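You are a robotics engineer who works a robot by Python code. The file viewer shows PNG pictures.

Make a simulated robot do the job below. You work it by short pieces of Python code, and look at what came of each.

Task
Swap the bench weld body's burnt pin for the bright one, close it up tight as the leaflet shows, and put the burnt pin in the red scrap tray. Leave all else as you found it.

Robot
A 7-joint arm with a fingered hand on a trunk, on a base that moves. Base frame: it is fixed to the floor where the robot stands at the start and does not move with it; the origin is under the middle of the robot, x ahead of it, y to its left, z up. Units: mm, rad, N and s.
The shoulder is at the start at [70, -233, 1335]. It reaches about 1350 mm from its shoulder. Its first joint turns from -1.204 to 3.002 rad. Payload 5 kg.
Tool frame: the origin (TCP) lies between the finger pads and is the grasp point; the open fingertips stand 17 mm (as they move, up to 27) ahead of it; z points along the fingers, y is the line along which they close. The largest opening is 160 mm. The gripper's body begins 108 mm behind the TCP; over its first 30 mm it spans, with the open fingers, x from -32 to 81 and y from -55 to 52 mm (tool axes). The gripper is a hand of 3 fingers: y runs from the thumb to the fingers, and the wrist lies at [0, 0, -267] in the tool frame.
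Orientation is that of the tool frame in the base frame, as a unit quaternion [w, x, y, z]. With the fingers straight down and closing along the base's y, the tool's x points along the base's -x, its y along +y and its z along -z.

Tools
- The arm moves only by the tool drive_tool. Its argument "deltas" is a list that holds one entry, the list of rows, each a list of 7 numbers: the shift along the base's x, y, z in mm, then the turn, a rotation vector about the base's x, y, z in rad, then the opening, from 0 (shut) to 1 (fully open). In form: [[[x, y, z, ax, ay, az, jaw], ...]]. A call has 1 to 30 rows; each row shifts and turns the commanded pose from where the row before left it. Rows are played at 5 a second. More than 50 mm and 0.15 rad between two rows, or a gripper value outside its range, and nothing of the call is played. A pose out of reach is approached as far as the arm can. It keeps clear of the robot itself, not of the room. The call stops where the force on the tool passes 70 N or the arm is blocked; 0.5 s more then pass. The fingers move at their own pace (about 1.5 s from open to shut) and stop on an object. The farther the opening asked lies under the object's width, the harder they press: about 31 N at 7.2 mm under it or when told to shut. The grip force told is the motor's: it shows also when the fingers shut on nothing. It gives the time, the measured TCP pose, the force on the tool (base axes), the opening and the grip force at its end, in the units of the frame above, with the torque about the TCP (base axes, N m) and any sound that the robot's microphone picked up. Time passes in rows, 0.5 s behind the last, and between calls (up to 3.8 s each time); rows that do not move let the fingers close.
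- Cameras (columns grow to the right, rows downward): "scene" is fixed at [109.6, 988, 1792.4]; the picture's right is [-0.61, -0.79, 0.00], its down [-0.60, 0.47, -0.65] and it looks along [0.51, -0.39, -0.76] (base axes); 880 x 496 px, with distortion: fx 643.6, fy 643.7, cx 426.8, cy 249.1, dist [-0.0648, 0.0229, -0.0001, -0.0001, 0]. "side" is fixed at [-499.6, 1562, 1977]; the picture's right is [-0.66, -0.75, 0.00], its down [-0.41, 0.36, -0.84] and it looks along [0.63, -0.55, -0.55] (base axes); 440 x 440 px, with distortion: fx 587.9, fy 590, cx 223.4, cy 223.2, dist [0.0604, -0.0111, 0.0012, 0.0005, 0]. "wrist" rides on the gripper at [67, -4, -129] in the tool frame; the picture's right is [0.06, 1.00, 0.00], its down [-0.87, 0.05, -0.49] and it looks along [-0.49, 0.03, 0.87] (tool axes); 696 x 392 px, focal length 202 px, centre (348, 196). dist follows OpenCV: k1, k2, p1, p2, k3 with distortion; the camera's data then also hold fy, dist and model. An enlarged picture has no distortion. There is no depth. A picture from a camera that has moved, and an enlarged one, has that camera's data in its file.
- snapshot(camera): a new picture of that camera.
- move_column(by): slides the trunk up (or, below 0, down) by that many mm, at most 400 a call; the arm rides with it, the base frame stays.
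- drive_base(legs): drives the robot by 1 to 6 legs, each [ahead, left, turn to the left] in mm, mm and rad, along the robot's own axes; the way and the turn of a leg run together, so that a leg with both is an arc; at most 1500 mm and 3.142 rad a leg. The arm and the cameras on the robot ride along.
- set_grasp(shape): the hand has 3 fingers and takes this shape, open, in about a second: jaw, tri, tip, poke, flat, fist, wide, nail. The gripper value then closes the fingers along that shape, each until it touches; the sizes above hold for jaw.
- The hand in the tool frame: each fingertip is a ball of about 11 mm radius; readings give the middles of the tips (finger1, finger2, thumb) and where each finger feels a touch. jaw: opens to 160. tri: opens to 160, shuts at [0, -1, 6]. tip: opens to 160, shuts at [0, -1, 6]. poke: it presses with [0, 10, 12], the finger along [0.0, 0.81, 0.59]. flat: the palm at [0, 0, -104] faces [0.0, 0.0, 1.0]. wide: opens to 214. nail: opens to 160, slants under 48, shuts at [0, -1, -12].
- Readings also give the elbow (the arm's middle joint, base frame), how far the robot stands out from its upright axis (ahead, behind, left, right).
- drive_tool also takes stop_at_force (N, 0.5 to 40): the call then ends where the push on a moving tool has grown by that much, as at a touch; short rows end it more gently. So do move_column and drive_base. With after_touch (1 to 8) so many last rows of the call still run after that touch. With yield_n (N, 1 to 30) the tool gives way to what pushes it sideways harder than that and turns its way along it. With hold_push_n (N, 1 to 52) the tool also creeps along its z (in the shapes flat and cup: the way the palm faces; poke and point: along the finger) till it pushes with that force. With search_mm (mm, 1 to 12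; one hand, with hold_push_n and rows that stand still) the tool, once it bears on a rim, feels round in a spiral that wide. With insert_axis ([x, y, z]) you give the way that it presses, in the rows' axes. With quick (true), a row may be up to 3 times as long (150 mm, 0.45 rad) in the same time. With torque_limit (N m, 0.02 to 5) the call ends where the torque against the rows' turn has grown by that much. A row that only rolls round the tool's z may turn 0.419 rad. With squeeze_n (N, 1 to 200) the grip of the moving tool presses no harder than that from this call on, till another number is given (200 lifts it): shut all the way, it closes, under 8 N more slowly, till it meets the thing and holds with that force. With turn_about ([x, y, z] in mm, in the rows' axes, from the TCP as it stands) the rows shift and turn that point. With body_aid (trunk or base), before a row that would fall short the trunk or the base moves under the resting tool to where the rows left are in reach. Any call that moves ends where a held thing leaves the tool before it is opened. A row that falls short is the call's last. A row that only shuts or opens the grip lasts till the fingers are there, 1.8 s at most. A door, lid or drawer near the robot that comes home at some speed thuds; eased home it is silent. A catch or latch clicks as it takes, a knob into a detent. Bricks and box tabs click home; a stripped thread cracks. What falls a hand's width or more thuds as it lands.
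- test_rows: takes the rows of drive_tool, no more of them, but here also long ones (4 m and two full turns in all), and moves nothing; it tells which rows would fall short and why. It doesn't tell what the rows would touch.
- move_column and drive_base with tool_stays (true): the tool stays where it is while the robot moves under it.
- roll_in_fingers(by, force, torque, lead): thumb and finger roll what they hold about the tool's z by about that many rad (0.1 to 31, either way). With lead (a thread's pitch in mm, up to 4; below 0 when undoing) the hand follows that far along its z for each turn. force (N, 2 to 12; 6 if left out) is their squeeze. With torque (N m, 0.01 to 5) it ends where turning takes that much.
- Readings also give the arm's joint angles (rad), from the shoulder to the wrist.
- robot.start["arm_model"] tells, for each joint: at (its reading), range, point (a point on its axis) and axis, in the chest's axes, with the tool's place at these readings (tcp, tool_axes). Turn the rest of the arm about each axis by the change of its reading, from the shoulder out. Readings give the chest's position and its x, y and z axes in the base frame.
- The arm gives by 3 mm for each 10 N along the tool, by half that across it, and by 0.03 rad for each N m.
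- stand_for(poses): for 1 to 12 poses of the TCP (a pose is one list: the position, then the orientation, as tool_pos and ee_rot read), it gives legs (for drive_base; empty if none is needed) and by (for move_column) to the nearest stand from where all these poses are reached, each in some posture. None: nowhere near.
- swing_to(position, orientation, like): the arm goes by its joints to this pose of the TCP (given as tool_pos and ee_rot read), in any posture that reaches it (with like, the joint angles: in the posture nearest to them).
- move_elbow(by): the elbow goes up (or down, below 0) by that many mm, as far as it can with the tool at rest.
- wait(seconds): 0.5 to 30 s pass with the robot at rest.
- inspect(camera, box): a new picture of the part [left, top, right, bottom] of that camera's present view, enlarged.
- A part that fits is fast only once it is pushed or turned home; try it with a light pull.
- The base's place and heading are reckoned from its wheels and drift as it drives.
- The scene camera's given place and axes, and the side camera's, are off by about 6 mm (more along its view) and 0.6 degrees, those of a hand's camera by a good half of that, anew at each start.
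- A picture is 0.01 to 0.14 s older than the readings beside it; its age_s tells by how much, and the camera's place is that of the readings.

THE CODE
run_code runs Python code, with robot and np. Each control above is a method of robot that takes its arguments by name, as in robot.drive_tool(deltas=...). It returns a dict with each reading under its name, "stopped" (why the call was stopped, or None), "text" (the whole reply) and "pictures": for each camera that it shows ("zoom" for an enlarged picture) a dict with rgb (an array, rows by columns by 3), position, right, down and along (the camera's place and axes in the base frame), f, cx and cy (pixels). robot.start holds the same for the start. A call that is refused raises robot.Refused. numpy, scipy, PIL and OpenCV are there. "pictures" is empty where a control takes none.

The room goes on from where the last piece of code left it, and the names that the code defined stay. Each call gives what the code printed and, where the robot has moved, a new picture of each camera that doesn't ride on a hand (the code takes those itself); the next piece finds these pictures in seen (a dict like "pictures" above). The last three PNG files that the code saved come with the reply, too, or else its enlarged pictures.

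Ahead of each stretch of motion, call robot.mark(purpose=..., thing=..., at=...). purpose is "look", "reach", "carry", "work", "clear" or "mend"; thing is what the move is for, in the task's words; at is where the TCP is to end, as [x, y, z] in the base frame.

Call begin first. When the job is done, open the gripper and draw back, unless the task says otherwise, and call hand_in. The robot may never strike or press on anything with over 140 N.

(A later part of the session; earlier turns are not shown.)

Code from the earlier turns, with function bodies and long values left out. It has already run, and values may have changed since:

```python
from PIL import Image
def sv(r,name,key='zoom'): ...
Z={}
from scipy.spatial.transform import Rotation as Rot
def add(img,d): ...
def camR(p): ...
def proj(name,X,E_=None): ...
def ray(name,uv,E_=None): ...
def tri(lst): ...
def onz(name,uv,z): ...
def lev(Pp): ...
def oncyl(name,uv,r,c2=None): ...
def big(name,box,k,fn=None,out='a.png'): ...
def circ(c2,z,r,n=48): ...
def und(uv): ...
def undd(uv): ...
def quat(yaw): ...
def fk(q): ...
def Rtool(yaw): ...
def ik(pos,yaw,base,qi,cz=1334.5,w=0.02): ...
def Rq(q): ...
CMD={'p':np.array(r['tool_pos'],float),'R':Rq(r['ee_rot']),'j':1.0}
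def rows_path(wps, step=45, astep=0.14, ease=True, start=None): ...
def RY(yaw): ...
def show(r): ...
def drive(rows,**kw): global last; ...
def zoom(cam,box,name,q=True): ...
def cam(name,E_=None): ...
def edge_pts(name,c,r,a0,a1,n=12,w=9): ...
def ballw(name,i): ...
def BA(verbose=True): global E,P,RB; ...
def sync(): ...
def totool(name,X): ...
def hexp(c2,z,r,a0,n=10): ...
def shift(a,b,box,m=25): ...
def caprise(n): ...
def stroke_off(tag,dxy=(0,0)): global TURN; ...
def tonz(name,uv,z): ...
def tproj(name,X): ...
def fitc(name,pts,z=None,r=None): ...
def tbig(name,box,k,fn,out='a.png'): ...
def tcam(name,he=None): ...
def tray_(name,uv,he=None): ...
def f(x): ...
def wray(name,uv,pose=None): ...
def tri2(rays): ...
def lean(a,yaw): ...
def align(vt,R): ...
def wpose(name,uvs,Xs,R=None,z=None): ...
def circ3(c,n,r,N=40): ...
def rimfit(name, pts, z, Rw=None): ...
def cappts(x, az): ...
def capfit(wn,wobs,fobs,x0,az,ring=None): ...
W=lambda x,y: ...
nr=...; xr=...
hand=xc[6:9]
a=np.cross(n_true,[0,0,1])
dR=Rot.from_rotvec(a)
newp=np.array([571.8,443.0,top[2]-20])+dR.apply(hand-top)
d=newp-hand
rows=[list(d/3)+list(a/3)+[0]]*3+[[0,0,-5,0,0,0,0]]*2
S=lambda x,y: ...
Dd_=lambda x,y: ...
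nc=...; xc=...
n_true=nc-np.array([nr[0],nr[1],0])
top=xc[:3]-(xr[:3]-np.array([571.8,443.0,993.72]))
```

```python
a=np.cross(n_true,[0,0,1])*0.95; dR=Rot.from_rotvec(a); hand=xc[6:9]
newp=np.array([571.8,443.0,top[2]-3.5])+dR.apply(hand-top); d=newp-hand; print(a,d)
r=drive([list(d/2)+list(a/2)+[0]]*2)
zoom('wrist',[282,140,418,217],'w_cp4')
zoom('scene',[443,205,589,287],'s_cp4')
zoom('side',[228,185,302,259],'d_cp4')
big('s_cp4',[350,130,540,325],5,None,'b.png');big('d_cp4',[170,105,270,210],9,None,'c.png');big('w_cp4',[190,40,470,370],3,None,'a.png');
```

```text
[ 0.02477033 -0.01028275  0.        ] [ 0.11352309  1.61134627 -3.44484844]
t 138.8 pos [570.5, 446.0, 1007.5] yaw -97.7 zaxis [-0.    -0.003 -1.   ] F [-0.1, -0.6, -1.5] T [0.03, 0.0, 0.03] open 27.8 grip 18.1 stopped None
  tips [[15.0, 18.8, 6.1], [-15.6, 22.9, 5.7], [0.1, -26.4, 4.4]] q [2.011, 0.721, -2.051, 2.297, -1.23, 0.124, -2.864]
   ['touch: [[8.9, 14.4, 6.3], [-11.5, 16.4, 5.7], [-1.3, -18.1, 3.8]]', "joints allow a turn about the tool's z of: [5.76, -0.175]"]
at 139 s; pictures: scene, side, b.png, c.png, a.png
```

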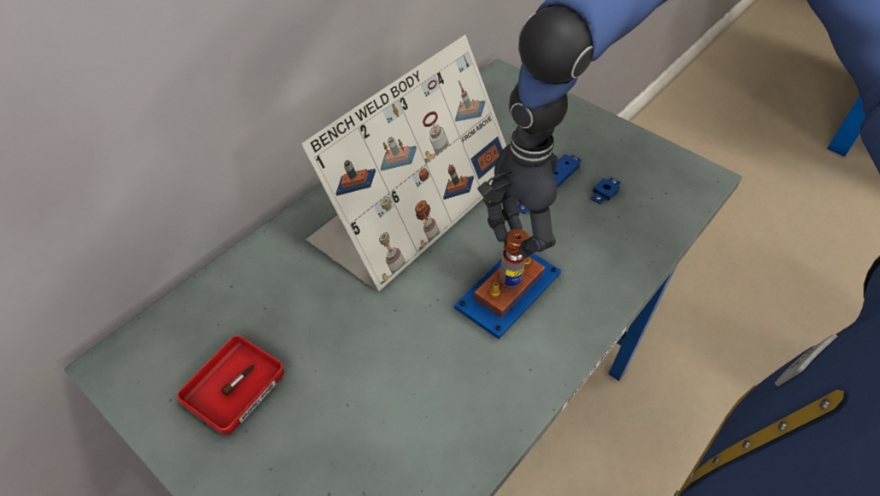

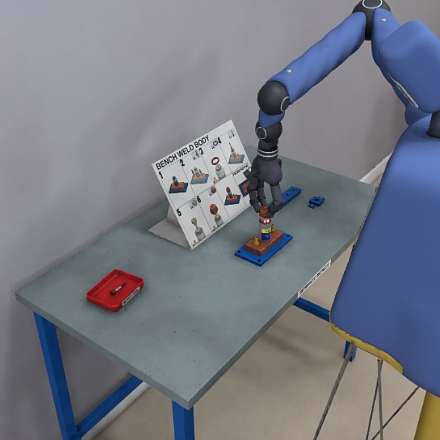

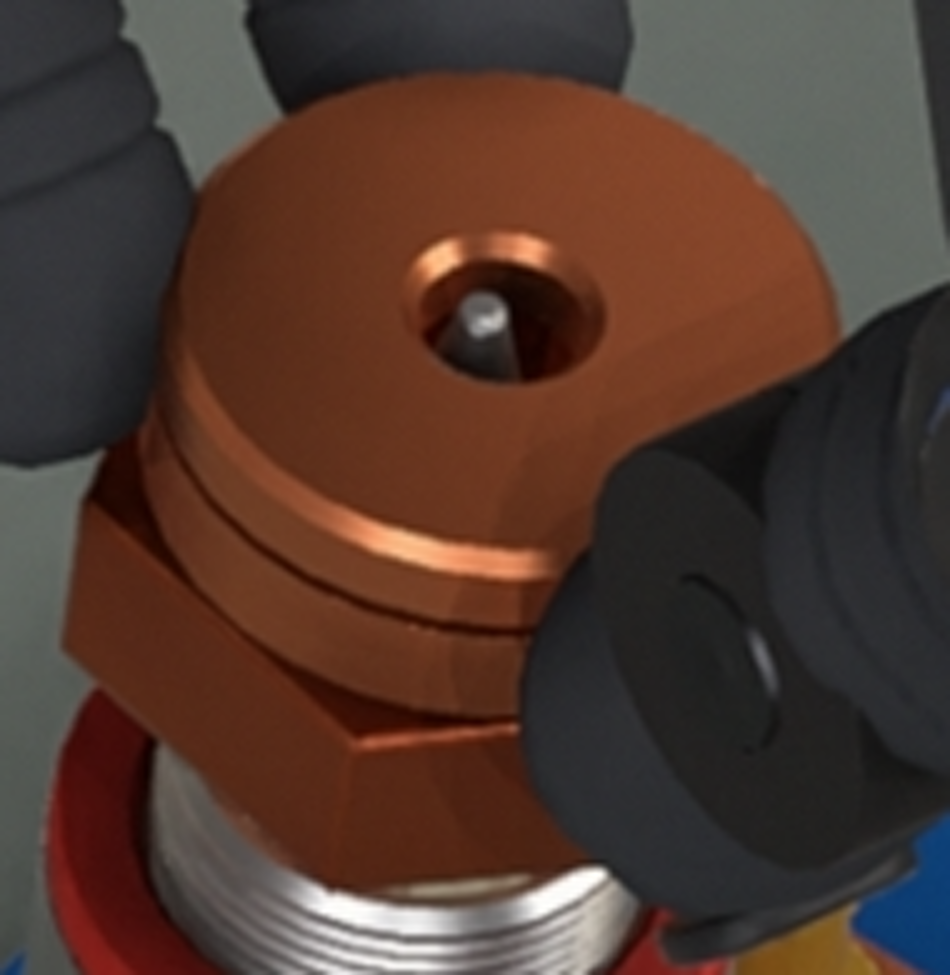

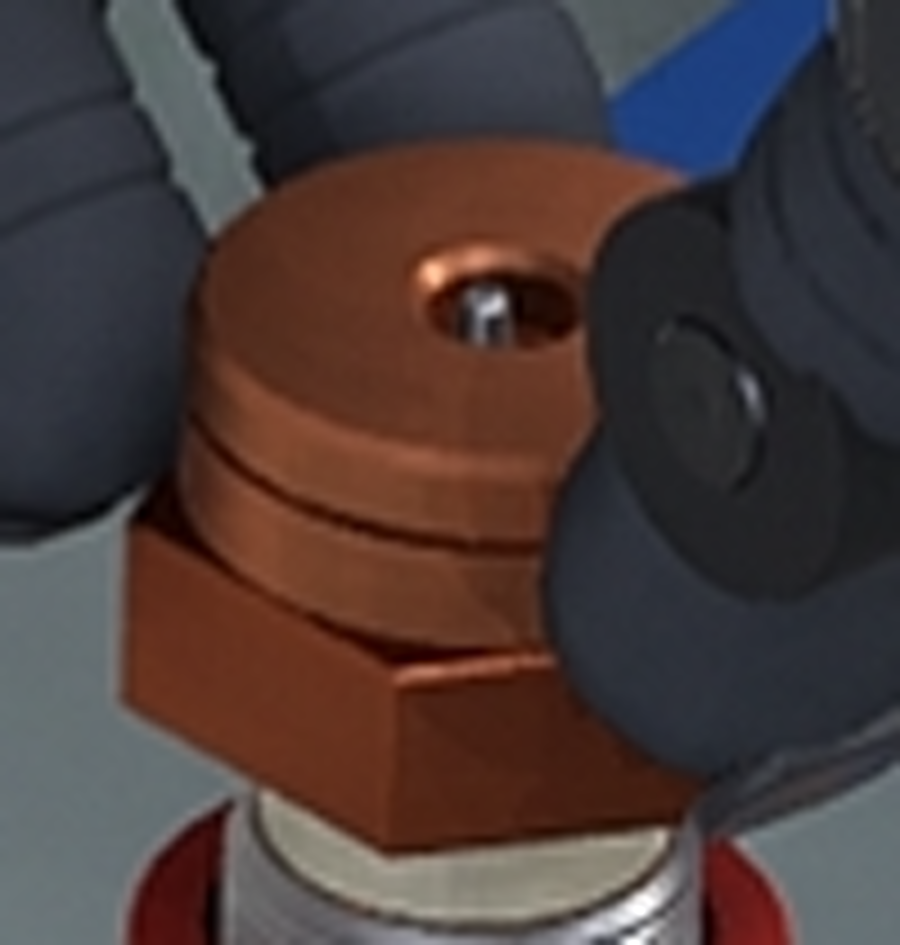

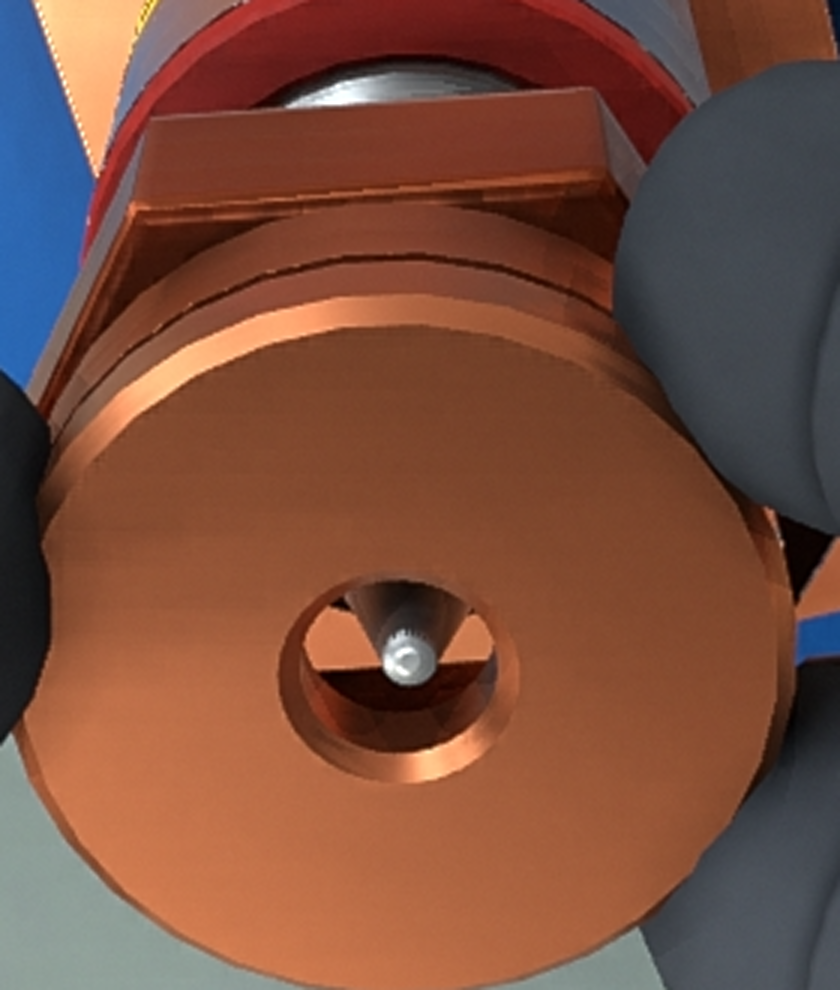

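```python
rows=[[0.5,0.7,-2,0,0,0,0]]+[[0,0,-2,0,0,0,0]]*4+[[0,0,-1.2,0,0,0,0]]*6
r=drive(rows,stop_at_force=5)
zoom('wrist',[282,140,418,217],'w_cp5')
zoom('scene',[443,205,589,287],'s_cp5')
zoom('side',[228,185,302,259],'d_cp5')
print(shift('s_cap15','s_cp5',(385,195,425,275)))
```

```text
t 141.3 pos [571.5, 445.7, 995.3] yaw -97.7 zaxis [-0.    -0.003 -1.   ] F [1.3, -2.6, -0.9] T [0.01, -0.04, -0.03] open 27.4 grip 17.8 stopped stopped in row 10: the force on the tool changed by as much as was asked; the commanded pose now lies on the row's line, as far along as the tool got
  tips [[15.0, 18.8, 6.1], [-15.6, 22.9, 5.7], [0.1, -26.4, 4.4]] q [1.99, 0.716, -2.056, 2.293, -1.223, 0.101, -2.866]
   ['touch: [[9.5, 13.4, 6.0], [-11.4, 17.1, 5.7], [-0.9, -18.3, 3.8]]', "joints allow a turn about the tool's z of: [5.76, 0.0]", "stopped in row 10: the force on the tool changed by as much as was asked; the commanded pose now lies on the row's line, as far along as the tool got"]
(array([ 0.5, -2.5]), 0.9856780171394348)
at 141 s; pictures: scene, side, w_cp5.png, s_cp5.png, d_cp5.png
```

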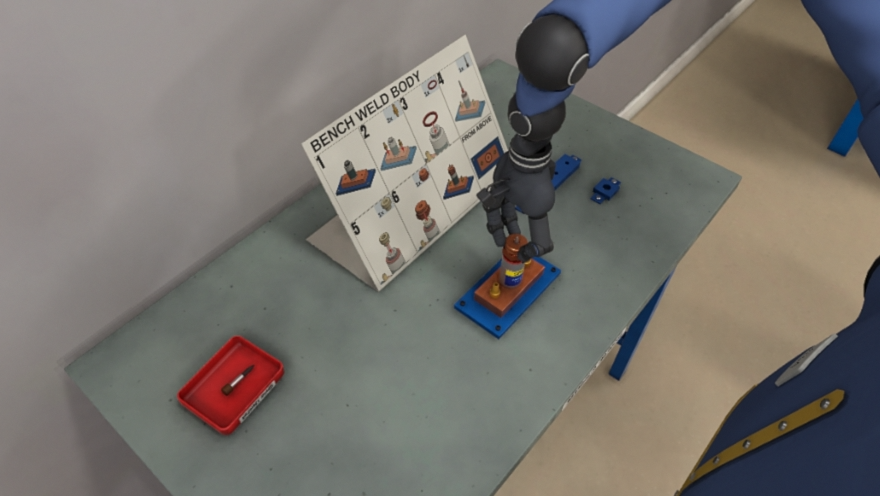

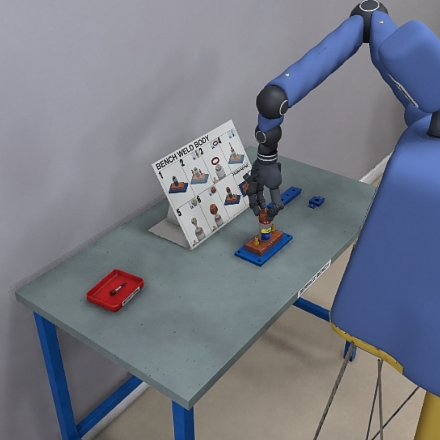

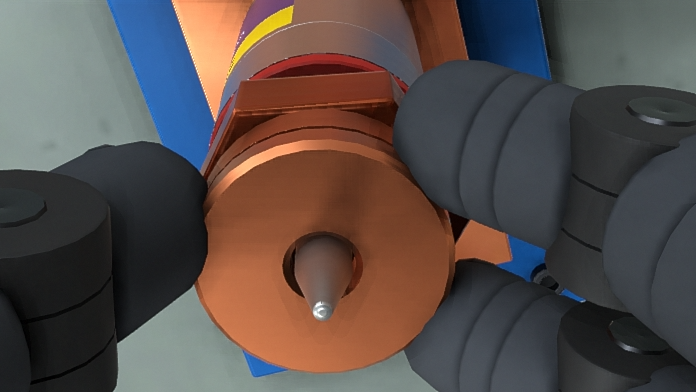

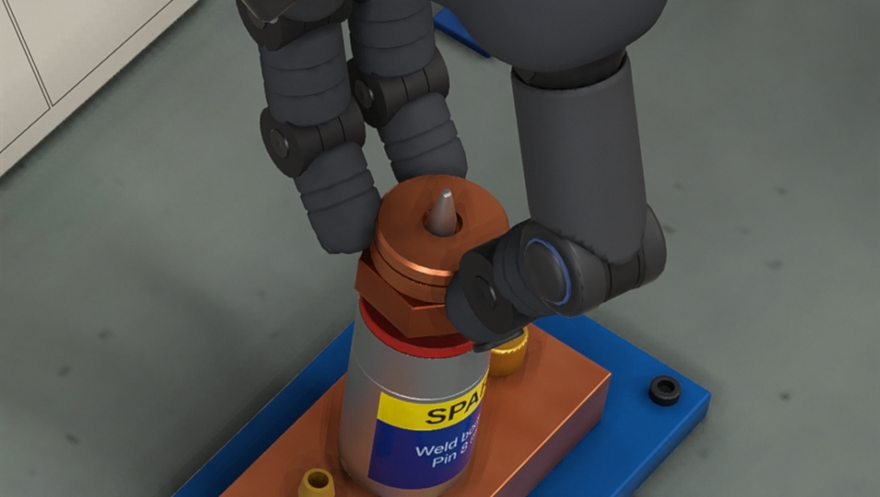

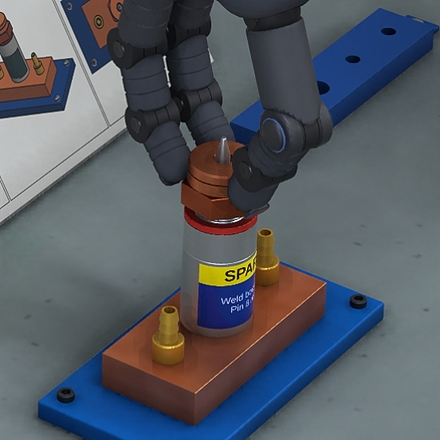

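```python
Rk=CMD['R']; sync(); CMD['R']=Rk
robot.mark(purpose='work',thing='copper cap: screw on tight',at=[571.5,443.3,989])
off=Rk.apply([-1.6,-0.3,0]); off[2]=0
n=15;b=np.radians(300)
rows=[[0.1,-0.3,-1.5,0,0,0,0]]+[[0,0,-1.25/n,0,0,-b/n,0]]*n
r=drive(rows,turn_about=[float(x) for x in off],torque_limit=0.2)
zoom('wrist',[282,140,418,217],'w_cp6')
zoom('scene',[443,205,589,287],'s_cp6');print(caprise('s_cp6'))
zoom('side',[228,185,302,259],'d_cp6')
```

```text
t 145.0 pos [571.2, 445.9, 993.8] yaw -37.9 zaxis [ 0.006 -0.    -1.   ] F [-4.7, -3.1, 3.5] T [-0.06, 0.09, -0.01] open 27.4 grip 18.2 stopped None
  tips [[15.2, 18.0, 6.1], [-15.6, 21.9, 4.6], [-0.4, -28.2, 4.0]] q [1.962, 0.728, -2.023, 2.299, -1.248, 0.086, 2.374]
   ['touch: [[9.2, 13.1, 5.6], [-11.2, 15.5, 5.7], [-1.7, -19.1, 5.9]]', "joints allow a turn about the tool's z of: [0.524, -5.411]"]
(4.82, array([  2.75, -11.25]), 0.91)
at 145 s; pictures: scene, side, w_cp6.png, s_cp6.png, d_cp6.png
```

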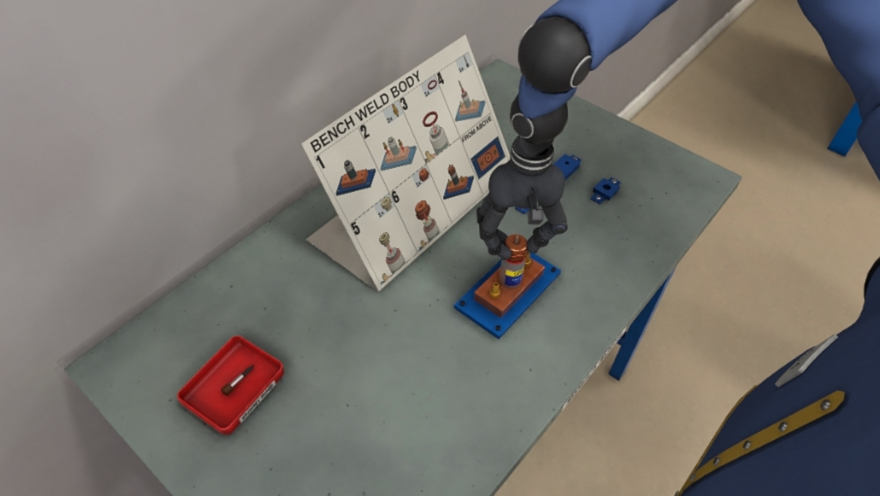

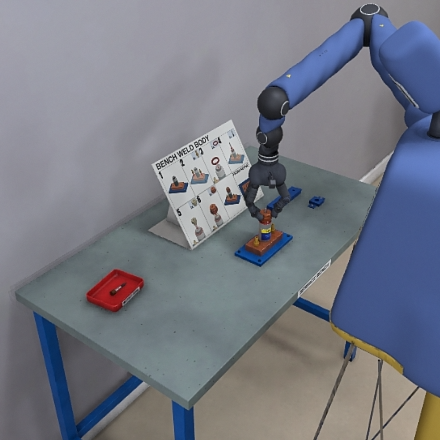

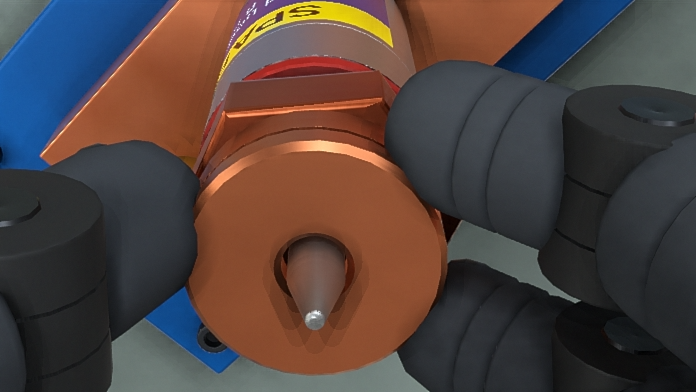

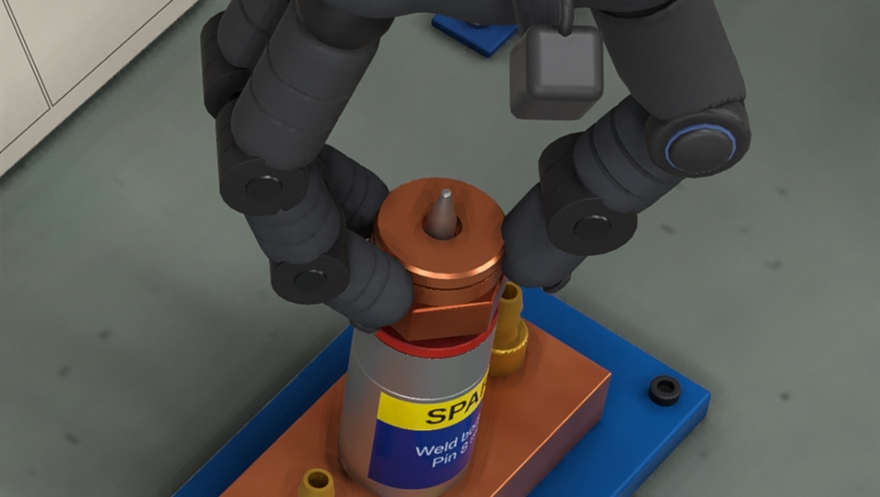

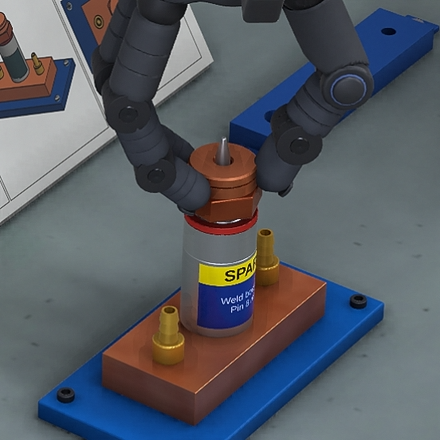

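```python
n=12;b=np.radians(278)
rows=[[0,0,0,0,0,0,0.33],[0,0,0,0,0,0,0.33]]+[[-0.6/n,-2.4/n,-12.3/n,0,0,b/n,0.33]]*n
r=drive(rows)
zoom('wrist',[282,150,418,227],'w_cp7')
print(tonz('w_cap7',(325,247),-13))
```

```text
t 150.2 pos [569.6, 443.5, 980.3] yaw -119.7 zaxis [-0.004 -0.009 -1.   ] F [1.0, -0.5, 0.0] T [0.04, -0.03, 0.01] open 53.8 grip 0.0 stopped None
  tips [[15.0, 36.8, 5.9], [-14.6, 37.1, 6.2], [-0.6, -38.6, 5.9]] q [2.061, 0.675, -2.187, 2.293, -1.117, 0.098, -2.48]
   ["joints allow a turn about the tool's z of: [5.411, -0.524]"]
[ -0.46147199   0.30643435 -13.        ]
at 150 s; pictures: scene, side, w_cp7.png
```

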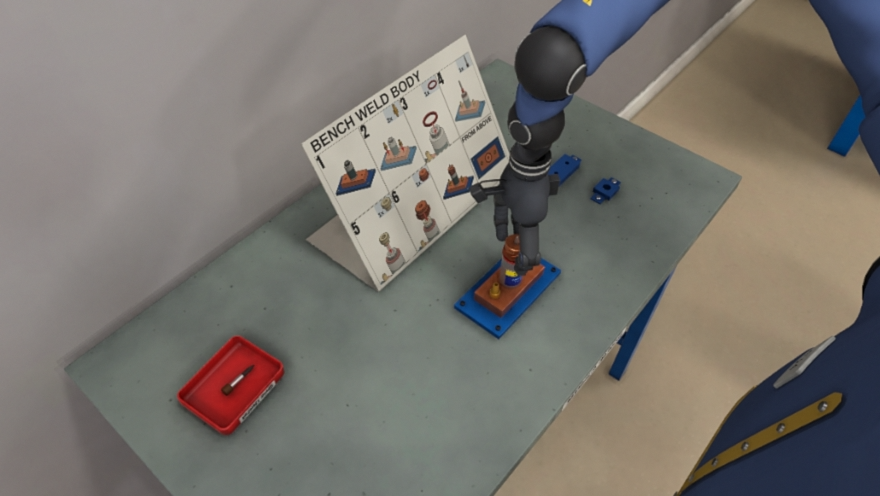

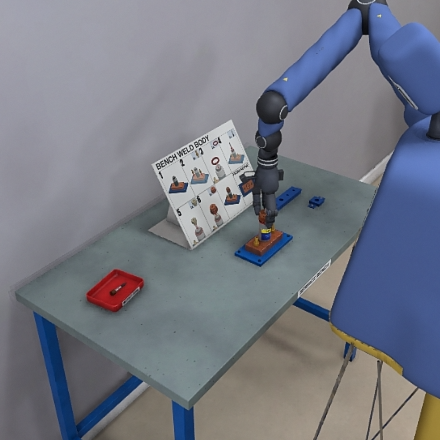

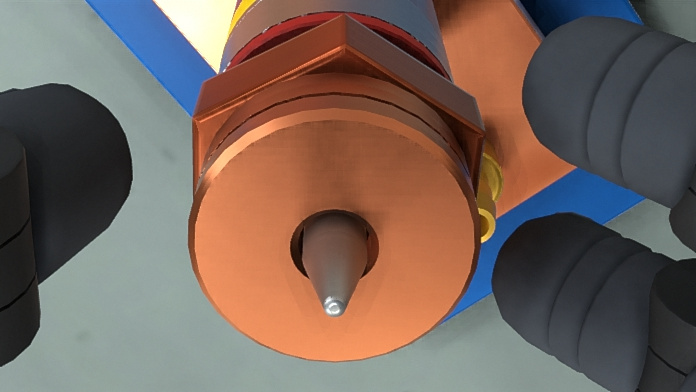

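```python
def close_turn(tag,dxy=(0,0),deg=300):
    r=drive([[dxy[0],dxy[1],0,0,0,0,0.27]]+[[0,0,0,0,0,0,0]]*3,squeeze_n=28)
    if np.hypot(*r['wrist_force'][:2])>10 or r['grasp_force']<8: print('check'); return
    n=int(np.ceil(np.radians(deg)/0.405));b=np.radians(deg)
    r=drive([[0,0,-1.5*deg/360/n,0,0,-b/n,0]]*n,torque_limit=0.25)
    zoom('wrist',[282,150,418,227],'w_cp'+tag)
    zoom('scene',[443,205,589,287],'s_cp'+tag);print(caprise('s_cp'+tag))
close_turn('8',(0.8,-0.4))
```

```text
t 151.8 pos [571.3, 443.5, 979.2] yaw -119.8 zaxis [-0.005 -0.007 -1.   ] F [1.5, -0.5, 0.0] T [0.01, 0.0, 0.0] open 34.0 grip 18.9 stopped None
  tips [[14.8, 26.8, 5.7], [-15.6, 26.3, 6.1], [0.0, -27.8, 4.5]] q [2.059, 0.675, -2.187, 2.292, -1.119, 0.098, -2.475]
   ['mean force: [0.65, -0.5, 0.29]', 'touch: [[11.0, 19.7, 5.4], [-10.7, 20.5, 5.8], [-0.2, -18.8, 4.0]]', "joints allow a turn about the tool's z of: [5.411, -0.524]"]
t 155.2 pos [571.3, 442.9, 978.8] yaw -60.3 zaxis [ 0.005 -0.007 -1.   ] F [0.5, -0.7, 0.9] T [0.01, 0.01, 0.04] open 33.7 grip 19.4 stopped None
  tips [[15.0, 26.3, 5.9], [-15.6, 26.3, 6.1], [0.0, -27.2, 3.7]] q [1.923, 0.733, -2.011, 2.292, -1.264, 0.061, 2.754]
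   ['touch: [[10.5, 19.6, 6.2], [-10.8, 19.9, 6.5], [-0.1, -19.1, 4.2]]', "joints allow a turn about the tool's z of: [0.175, -5.76]"]
(3.5, array([ 1.5 , -8.25]), 0.98)
at 155 s; pictures: scene, side, w_cp8.png, s_cp8.png
```

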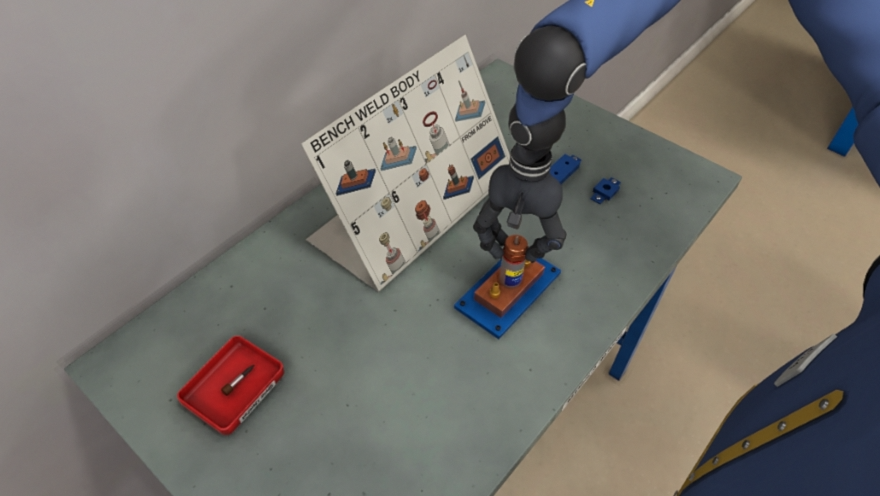

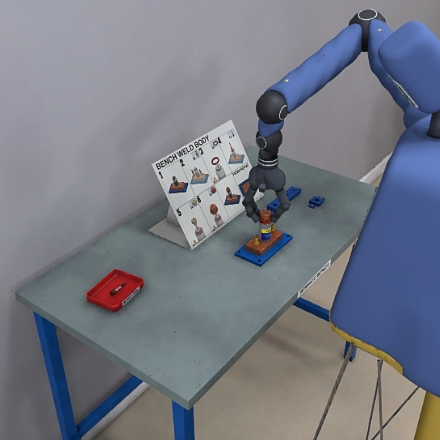

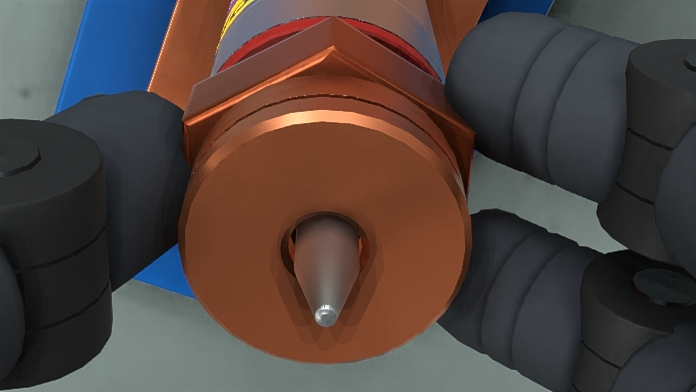

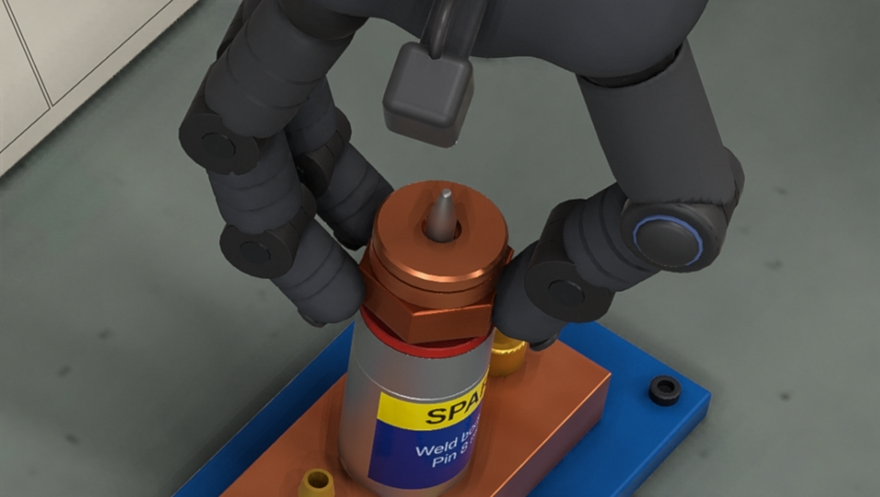

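```python
def windback(deg=300):
    n=int(np.ceil(np.radians(deg)/0.405));b=np.radians(deg)
    return [[0,0,0,0,0,0,0.33],[0,0,0,0,0,0,0.33]]+[[0,0,0,0,0,b/n,0.33]]*n
def stroke_on(tag,deg=300):
    r=drive(windback()+[[0,0,0,0,0,0,0.27]]+[[0,0,0,0,0,0,0]]*3,squeeze_n=28)
    if np.hypot(*r['wrist_force'][:2])>10 or r['grasp_force']<8 or r['stopped']: print('check'); return False
    n=int(np.ceil(np.radians(deg)/0.405));b=np.radians(deg)
    r=drive([[0,0,-1.5*deg/360/n,0,0,-b/n,0]]*n,torque_limit=0.25)
    zoom('wrist',[282,150,418,227],'w_cp'+tag)
    zoom('scene',[443,205,589,287],'s_cp'+tag);print(caprise('s_cp'+tag))
    return not r['stopped'] and abs(r['wrist_force'][2])<8
if stroke_on('9'): stroke_on('10')
```

```text
t 161.8 pos [570.3, 443.9, 979.0] yaw -119.9 zaxis [-0.006 -0.006 -1.   ] F [-0.5, 0.5, 0.0] T [-0.01, 0.02, 0.0] open 34.1 grip 25.0 stopped None
  tips [[15.1, 26.4, 6.8], [-14.6, 26.9, 6.7], [0.0, -27.2, 3.7]] q [2.053, 0.674, -2.19, 2.29, -1.112, 0.091, -2.478]
   ['mean force: [-0.01, 0.09, 0.2]', 'touch: [[10.9, 20.9, 6.5], [-10.4, 20.2, 6.3], [-0.3, -18.3, 4.2]]', "joints allow a turn about the tool's z of: [5.411, -0.524]"]
t 165.2 pos [571.2, 441.8, 976.3] yaw -60.2 zaxis [ 0.001 -0.005 -1.   ] F [-4.8, -0.6, -0.8] T [-0.04, 0.01, 0.02] open 33.4 grip 27.7 stopped None
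  tips [[14.4, 26.4, 5.9], [-14.6, 26.9, 6.7], [0.0, -27.2, 3.7]] q [1.923, 0.731, -2.016, 2.288, -1.258, 0.059, 2.754]
   ['touch: [[11.3, 19.5, 5.6], [-11.0, 20.0, 6.0], [1.3, -18.5, 5.4]]', "joints allow a turn about the tool's z of: [0.175, -5.76]"]
(2.31, array([ 0.75, -5.5 ]), 0.98)
t 171.7 pos [570.9, 443.3, 978.7] yaw -119.8 zaxis [ 0.001 -0.009 -1.   ] F [-2.7, 2.1, 0.2] T [0.01, -0.01, 0.0] open 35.9 grip 28.0 stopped None
  tips [[15.5, 26.6, 5.2], [-15.0, 25.7, 4.4], [-0.5, -28.0, 3.5]] q [2.042, 0.677, -2.176, 2.29, -1.126, 0.084, -2.478]
   ['mean force: [-1.56, 1.14, -0.23]', 'touch: [[10.8, 19.5, 4.8], [-11.0, 19.0, 5.3], [-0.1, -18.3, 4.5]]', "joints allow a turn about the tool's z of: [5.411, -0.524]"]
t 175.2 pos [571.1, 443.6, 975.8] yaw -59.8 zaxis [ 0.007  0.    -1.   ] F [-1.6, 0.0, 0.7] T [0.02, -0.04, 0.03] open 35.1 grip 27.9 stopped None
  tips [[15.3, 25.5, 5.6], [-15.0, 25.7, 4.4], [-0.1, -26.8, 3.9]] q [1.918, 0.737, -2.016, 2.292, -1.255, 0.049, 2.744]
   ['touch: [[11.5, 20.3, 6.0], [-11.2, 20.3, 5.3], [-0.7, -19.7, 4.3]]', "joints allow a turn about the tool's z of: [0.175, -5.76]"]
(1.05, array([ 0.25, -2.5 ]), 0.98)
at 175 s; pictures: scene, side, s_cp9.png, w_cp10.png, s_cp10.png
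```

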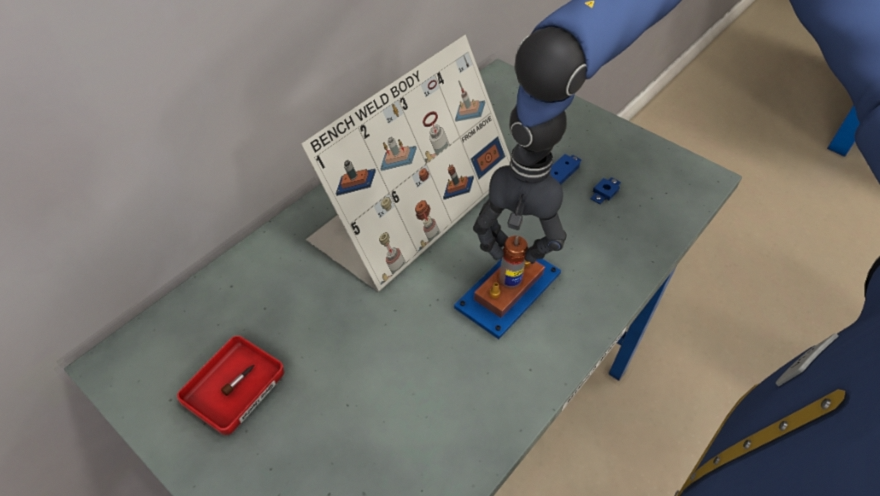

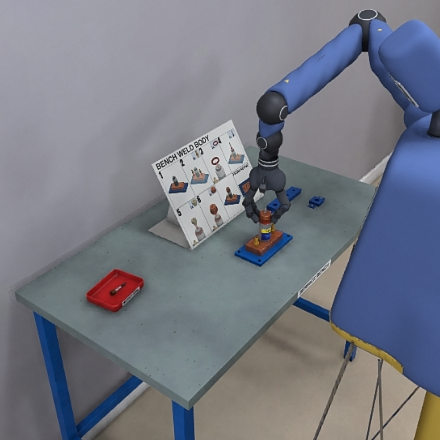

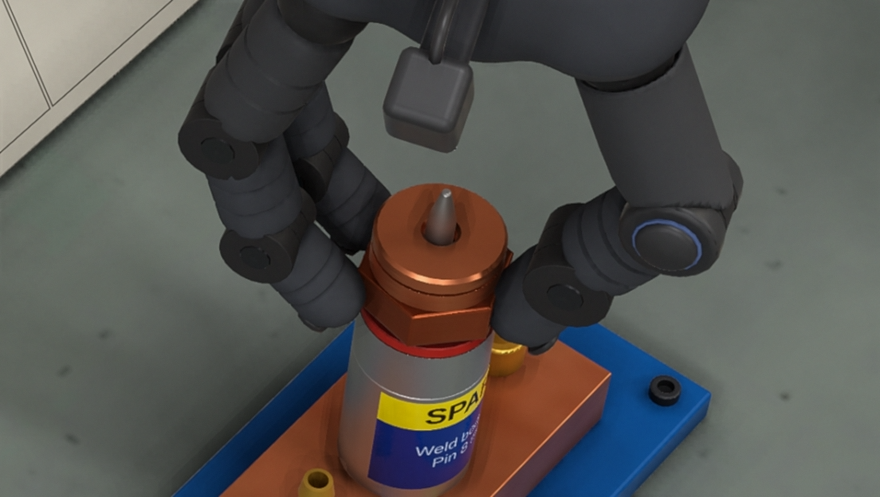

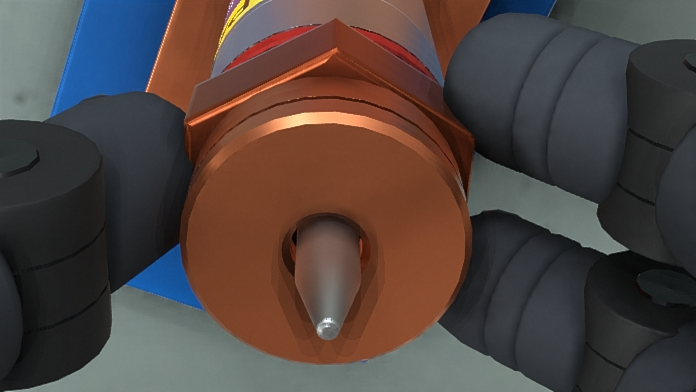

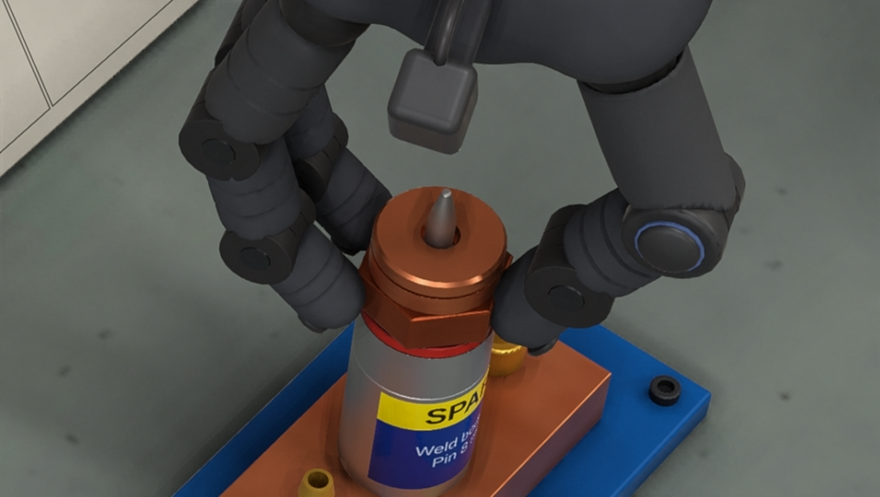

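```python
r=drive(windback()+[[0,0,0,0,0,0,0.27]]+[[0,0,0,0,0,0,0]]*3,squeeze_n=31)
if np.hypot(*r['wrist_force'][:2])<10 and r['grasp_force']>8:
    k=-1.5/(2*np.pi)
    rows=[[0,0,k*a,0,0,-a,0] for a in [0.4]*8+[0.25,0.15]+[0.07]*16]
    r=drive(rows,torque_limit=0.18)
    zoom('wrist',[282,150,418,227],'w_cp11')
    zoom('scene',[443,205,589,287],'s_cp11');print(caprise('s_cp11'))
```

```text
t 181.4 pos [572.2, 443.8, 975.9] yaw -120.0 zaxis [-0.005 -0.007 -1.   ] F [0.2, 1.0, 0.1] T [-0.06, -0.03, 0.02] open 35.2 grip 31.1 stopped None
  tips [[15.3, 25.5, 5.6], [-15.0, 25.7, 4.4], [-0.1, -26.8, 3.9]] q [2.042, 0.675, -2.183, 2.288, -1.119, 0.084, -2.478]
   ['mean force: [-0.11, 0.35, 0.41]', 'touch: [[11.3, 19.9, 5.8], [-10.6, 20.2, 5.1], [-0.3, -19.0, 4.3]]', "joints allow a turn about the tool's z of: [5.411, -0.524]"]
t 186.6 pos [571.0, 442.9, 975.6] yaw -10.7 zaxis [ 0.005  0.01  -1.   ] F [-1.9, 1.1, 1.2] T [0.02, 0.01, 0.05] open 34.3 grip 30.9 stopped stopped in row 22: the torque grew by the amount asked; the commanded pose is now the measured one
  tips [[15.3, 25.5, 5.6], [-14.7, 26.4, 5.3], [-0.1, -26.8, 3.9]] q [1.929, 0.737, -2.037, 2.292, -1.232, 0.047, 1.881]
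   ['touch: [[10.5, 18.9, 6.1], [-10.4, 19.5, 6.6], [0.8, -17.7, 4.1]]', "joints allow a turn about the tool's z of: [1.047, -4.887]", 'stopped in row 22: the torque grew by the amount asked; the commanded pose is now the measured one']
(0.04, array([0.5, 0. ]), 0.92)
at 187 s; pictures: scene, side, w_cp11.png, s_cp11.png
```

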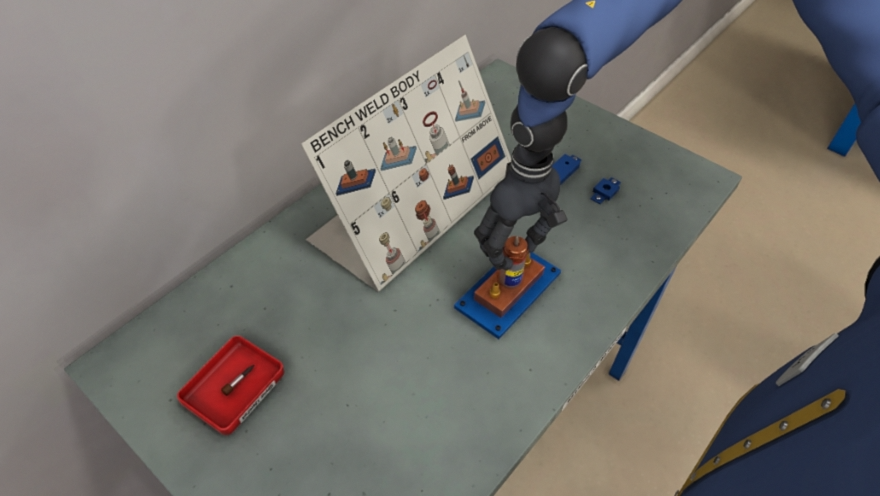

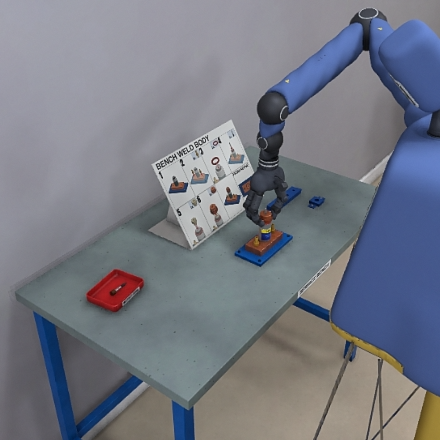

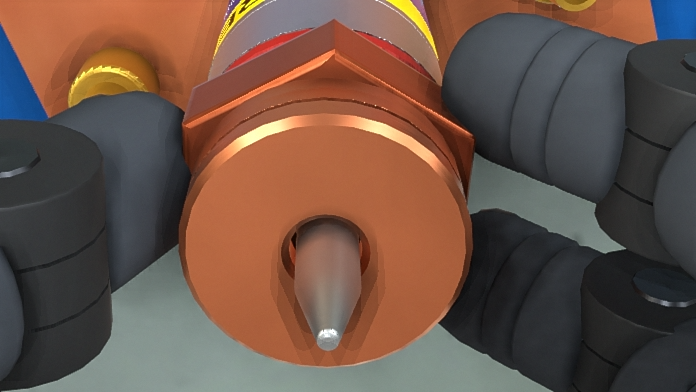

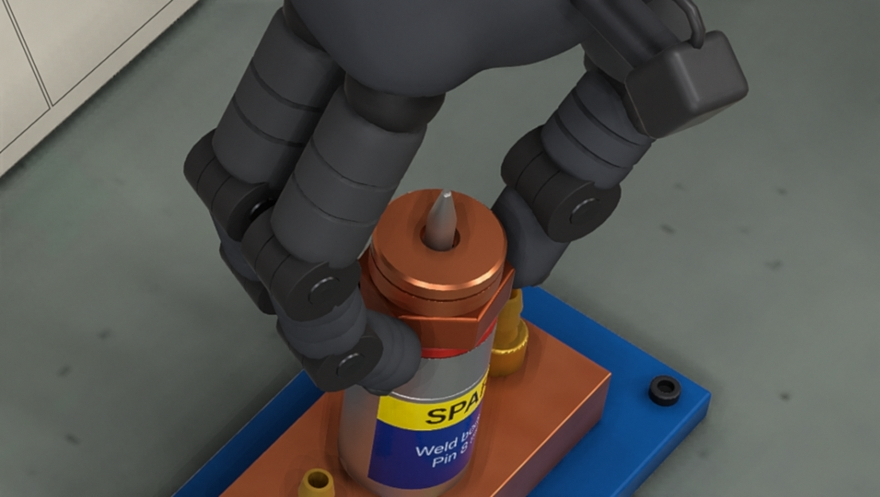

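```python
for i in range(5):
    r=drive([[0,0,0,0,0,-0.025,0]]*2,torque_limit=0.4)
    if r['wrist_torque'][2]>0.33 or r['stopped']: break
zoom('wrist',[282,150,418,227],'w_cp12')
zoom('scene',[443,205,589,287],'s_cp12');print(caprise('s_cp12'))
```

```text
t 187.3 pos [571.0, 443.0, 975.5] yaw -13.0 zaxis [ 0.01   0.003 -1.   ] F [-2.3, 0.6, 0.8] T [-0.04, 0.03, 0.27] open 34.3 grip 31.3 stopped None
  tips [[15.3, 25.5, 5.6], [-14.7, 26.4, 5.3], [-0.1, -26.8, 3.9]] q [1.929, 0.735, -2.033, 2.293, -1.236, 0.042, 1.923]
   ['touch: [[11.1, 19.0, 5.6], [-10.9, 20.8, 5.4], [0.5, -18.8, 3.7]]', "joints allow a turn about the tool's z of: [1.047, -4.887]"]
t 188.1 pos [571.1, 442.9, 975.5] yaw -15.7 zaxis [ 0.005  0.007 -1.   ] F [-2.4, 1.1, 1.1] T [0.04, 0.04, 0.33] open 34.3 grip 30.7 stopped None
  tips [[15.3, 25.5, 5.6], [-14.7, 26.4, 5.3], [-0.1, -26.8, 3.9]] q [1.925, 0.738, -2.03, 2.292, -1.237, 0.044, 1.972]
   ['touch: [[11.8, 18.1, 6.2], [-10.4, 20.3, 6.5], [0.2, -19.0, 4.2]]', "joints allow a turn about the tool's z of: [1.047, -4.887]"]
t 188.8 pos [571.1, 442.9, 975.5] yaw -18.5 zaxis [ 0.009  0.007 -1.   ] F [-2.4, 1.3, 0.4] T [0.0, 0.01, 0.35] open 34.3 grip 31.2 stopped None
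  tips [[15.3, 25.5, 5.6], [-14.7, 26.4, 5.3], [-0.1, -26.8, 3.9]] q [1.923, 0.738, -2.026, 2.293, -1.241, 0.04, 2.023]
   ['touch: [[12.4, 18.7, 5.3], [-10.1, 20.3, 6.0], [0.1, -18.7, 4.5]]', "joints allow a turn about the tool's z of: [0.873, -5.061]"]
(0.02, array([0.25, 0.  ]), 0.95)
at 189 s; pictures: scene, side, w_cp12.png, s_cp12.png
```

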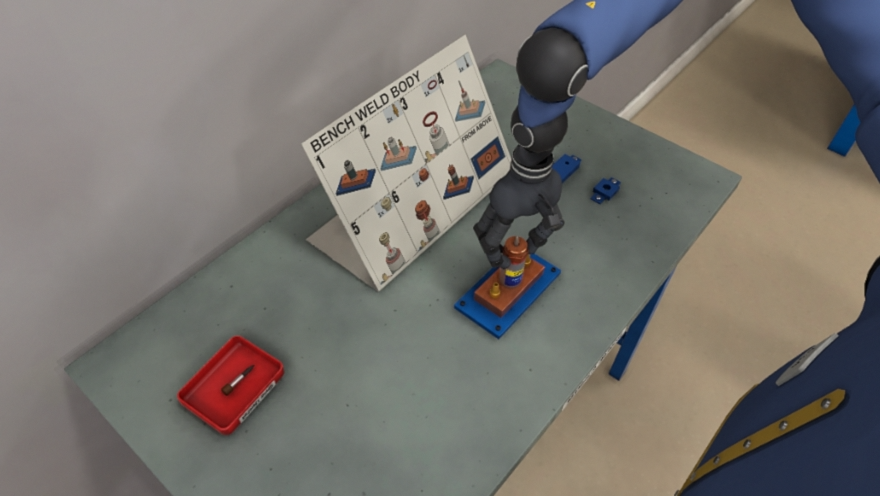

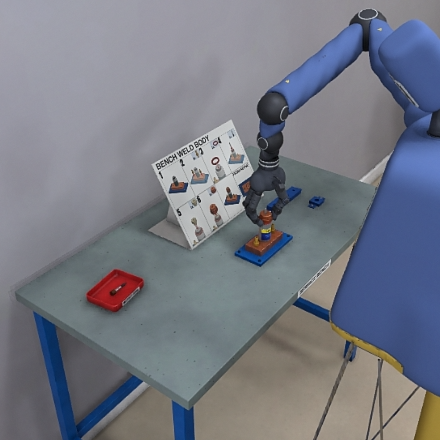

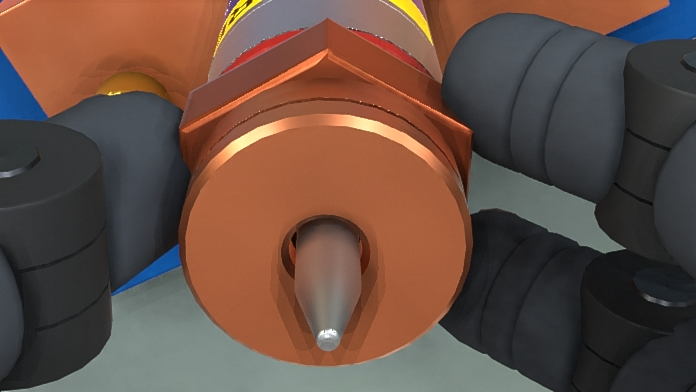

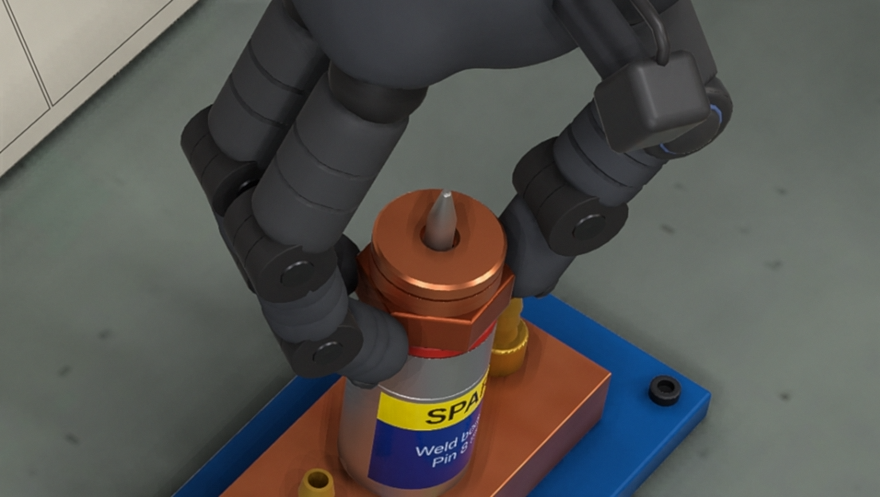

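```python
Rk=CMD['R']; sync()
robot.mark(purpose='clear',thing='weld body',at=[480,360,1150])
p=CMD['p'].copy();R1=CMD['R']
rows=[[0,0,0,0,0,0,0.36],[0,0,0,0,0,0,0.36]]
CMD['j']=0.36
rows+=rows_path([(p+[0,0,20],R1,0.38,20),(p+[0,0,70],R1,0.5,30),(p+[-35,-32,130],R1,0.8,40),((480,360,1150),R1,1.0,35)])
r=drive(rows,squeeze_n=200)
zoom('scene',[443,205,589,287],'s_end');print(caprise('s_end'))
zoom('side',[228,185,302,259],'d_end')
zoom('scene',[160,325,306,445],'s_trayend')
a=np.hstack([np.asarray(Z['d_body0']['rgb']),np.asarray(Z['d_end']['rgb'])]).astype('uint8')
big('s_cap3',[330,170,560,400],2,None,None)
b=np.hstack([big('s_cap0',[330,110,560,340],2,None,None),big('s_end',[330,170,560,400],2,None,None)])
Image.fromarray(a).save('a.png');Image.fromarray(b).save('b.png');Image.fromarray(np.asarray(Z['s_trayend']['rgb']).astype('uint8')).save('c.png')
```

```text
t 193.6 pos [484.7, 366.2, 1146.1] yaw -19.1 zaxis [ 0.001  0.004 -1.   ] F [0.3, 0.4, -0.1] T [-0.02, -0.02, -0.01] open 159.9 grip 0.0 stopped None
  tips [[14.9, 91.9, 5.1], [-14.9, 91.7, 6.1], [0.2, -92.1, 4.5]] q [2.716, 0.675, -2.55, 2.517, -0.874, 0.403, 2.082]
   ['out of reach, approached as far as the arm can: row 10 (row 10: joint 3, 4 at its end (1 is at the shoulder); short by 10.0 mm and 0.017 rad)', "joints allow a turn about the tool's z of: [0.873, -5.061]"]
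(0.0, array([0., 0.]), 0.96)
at 194 s; pictures: scene, side, a.png, b.png, c.png
```

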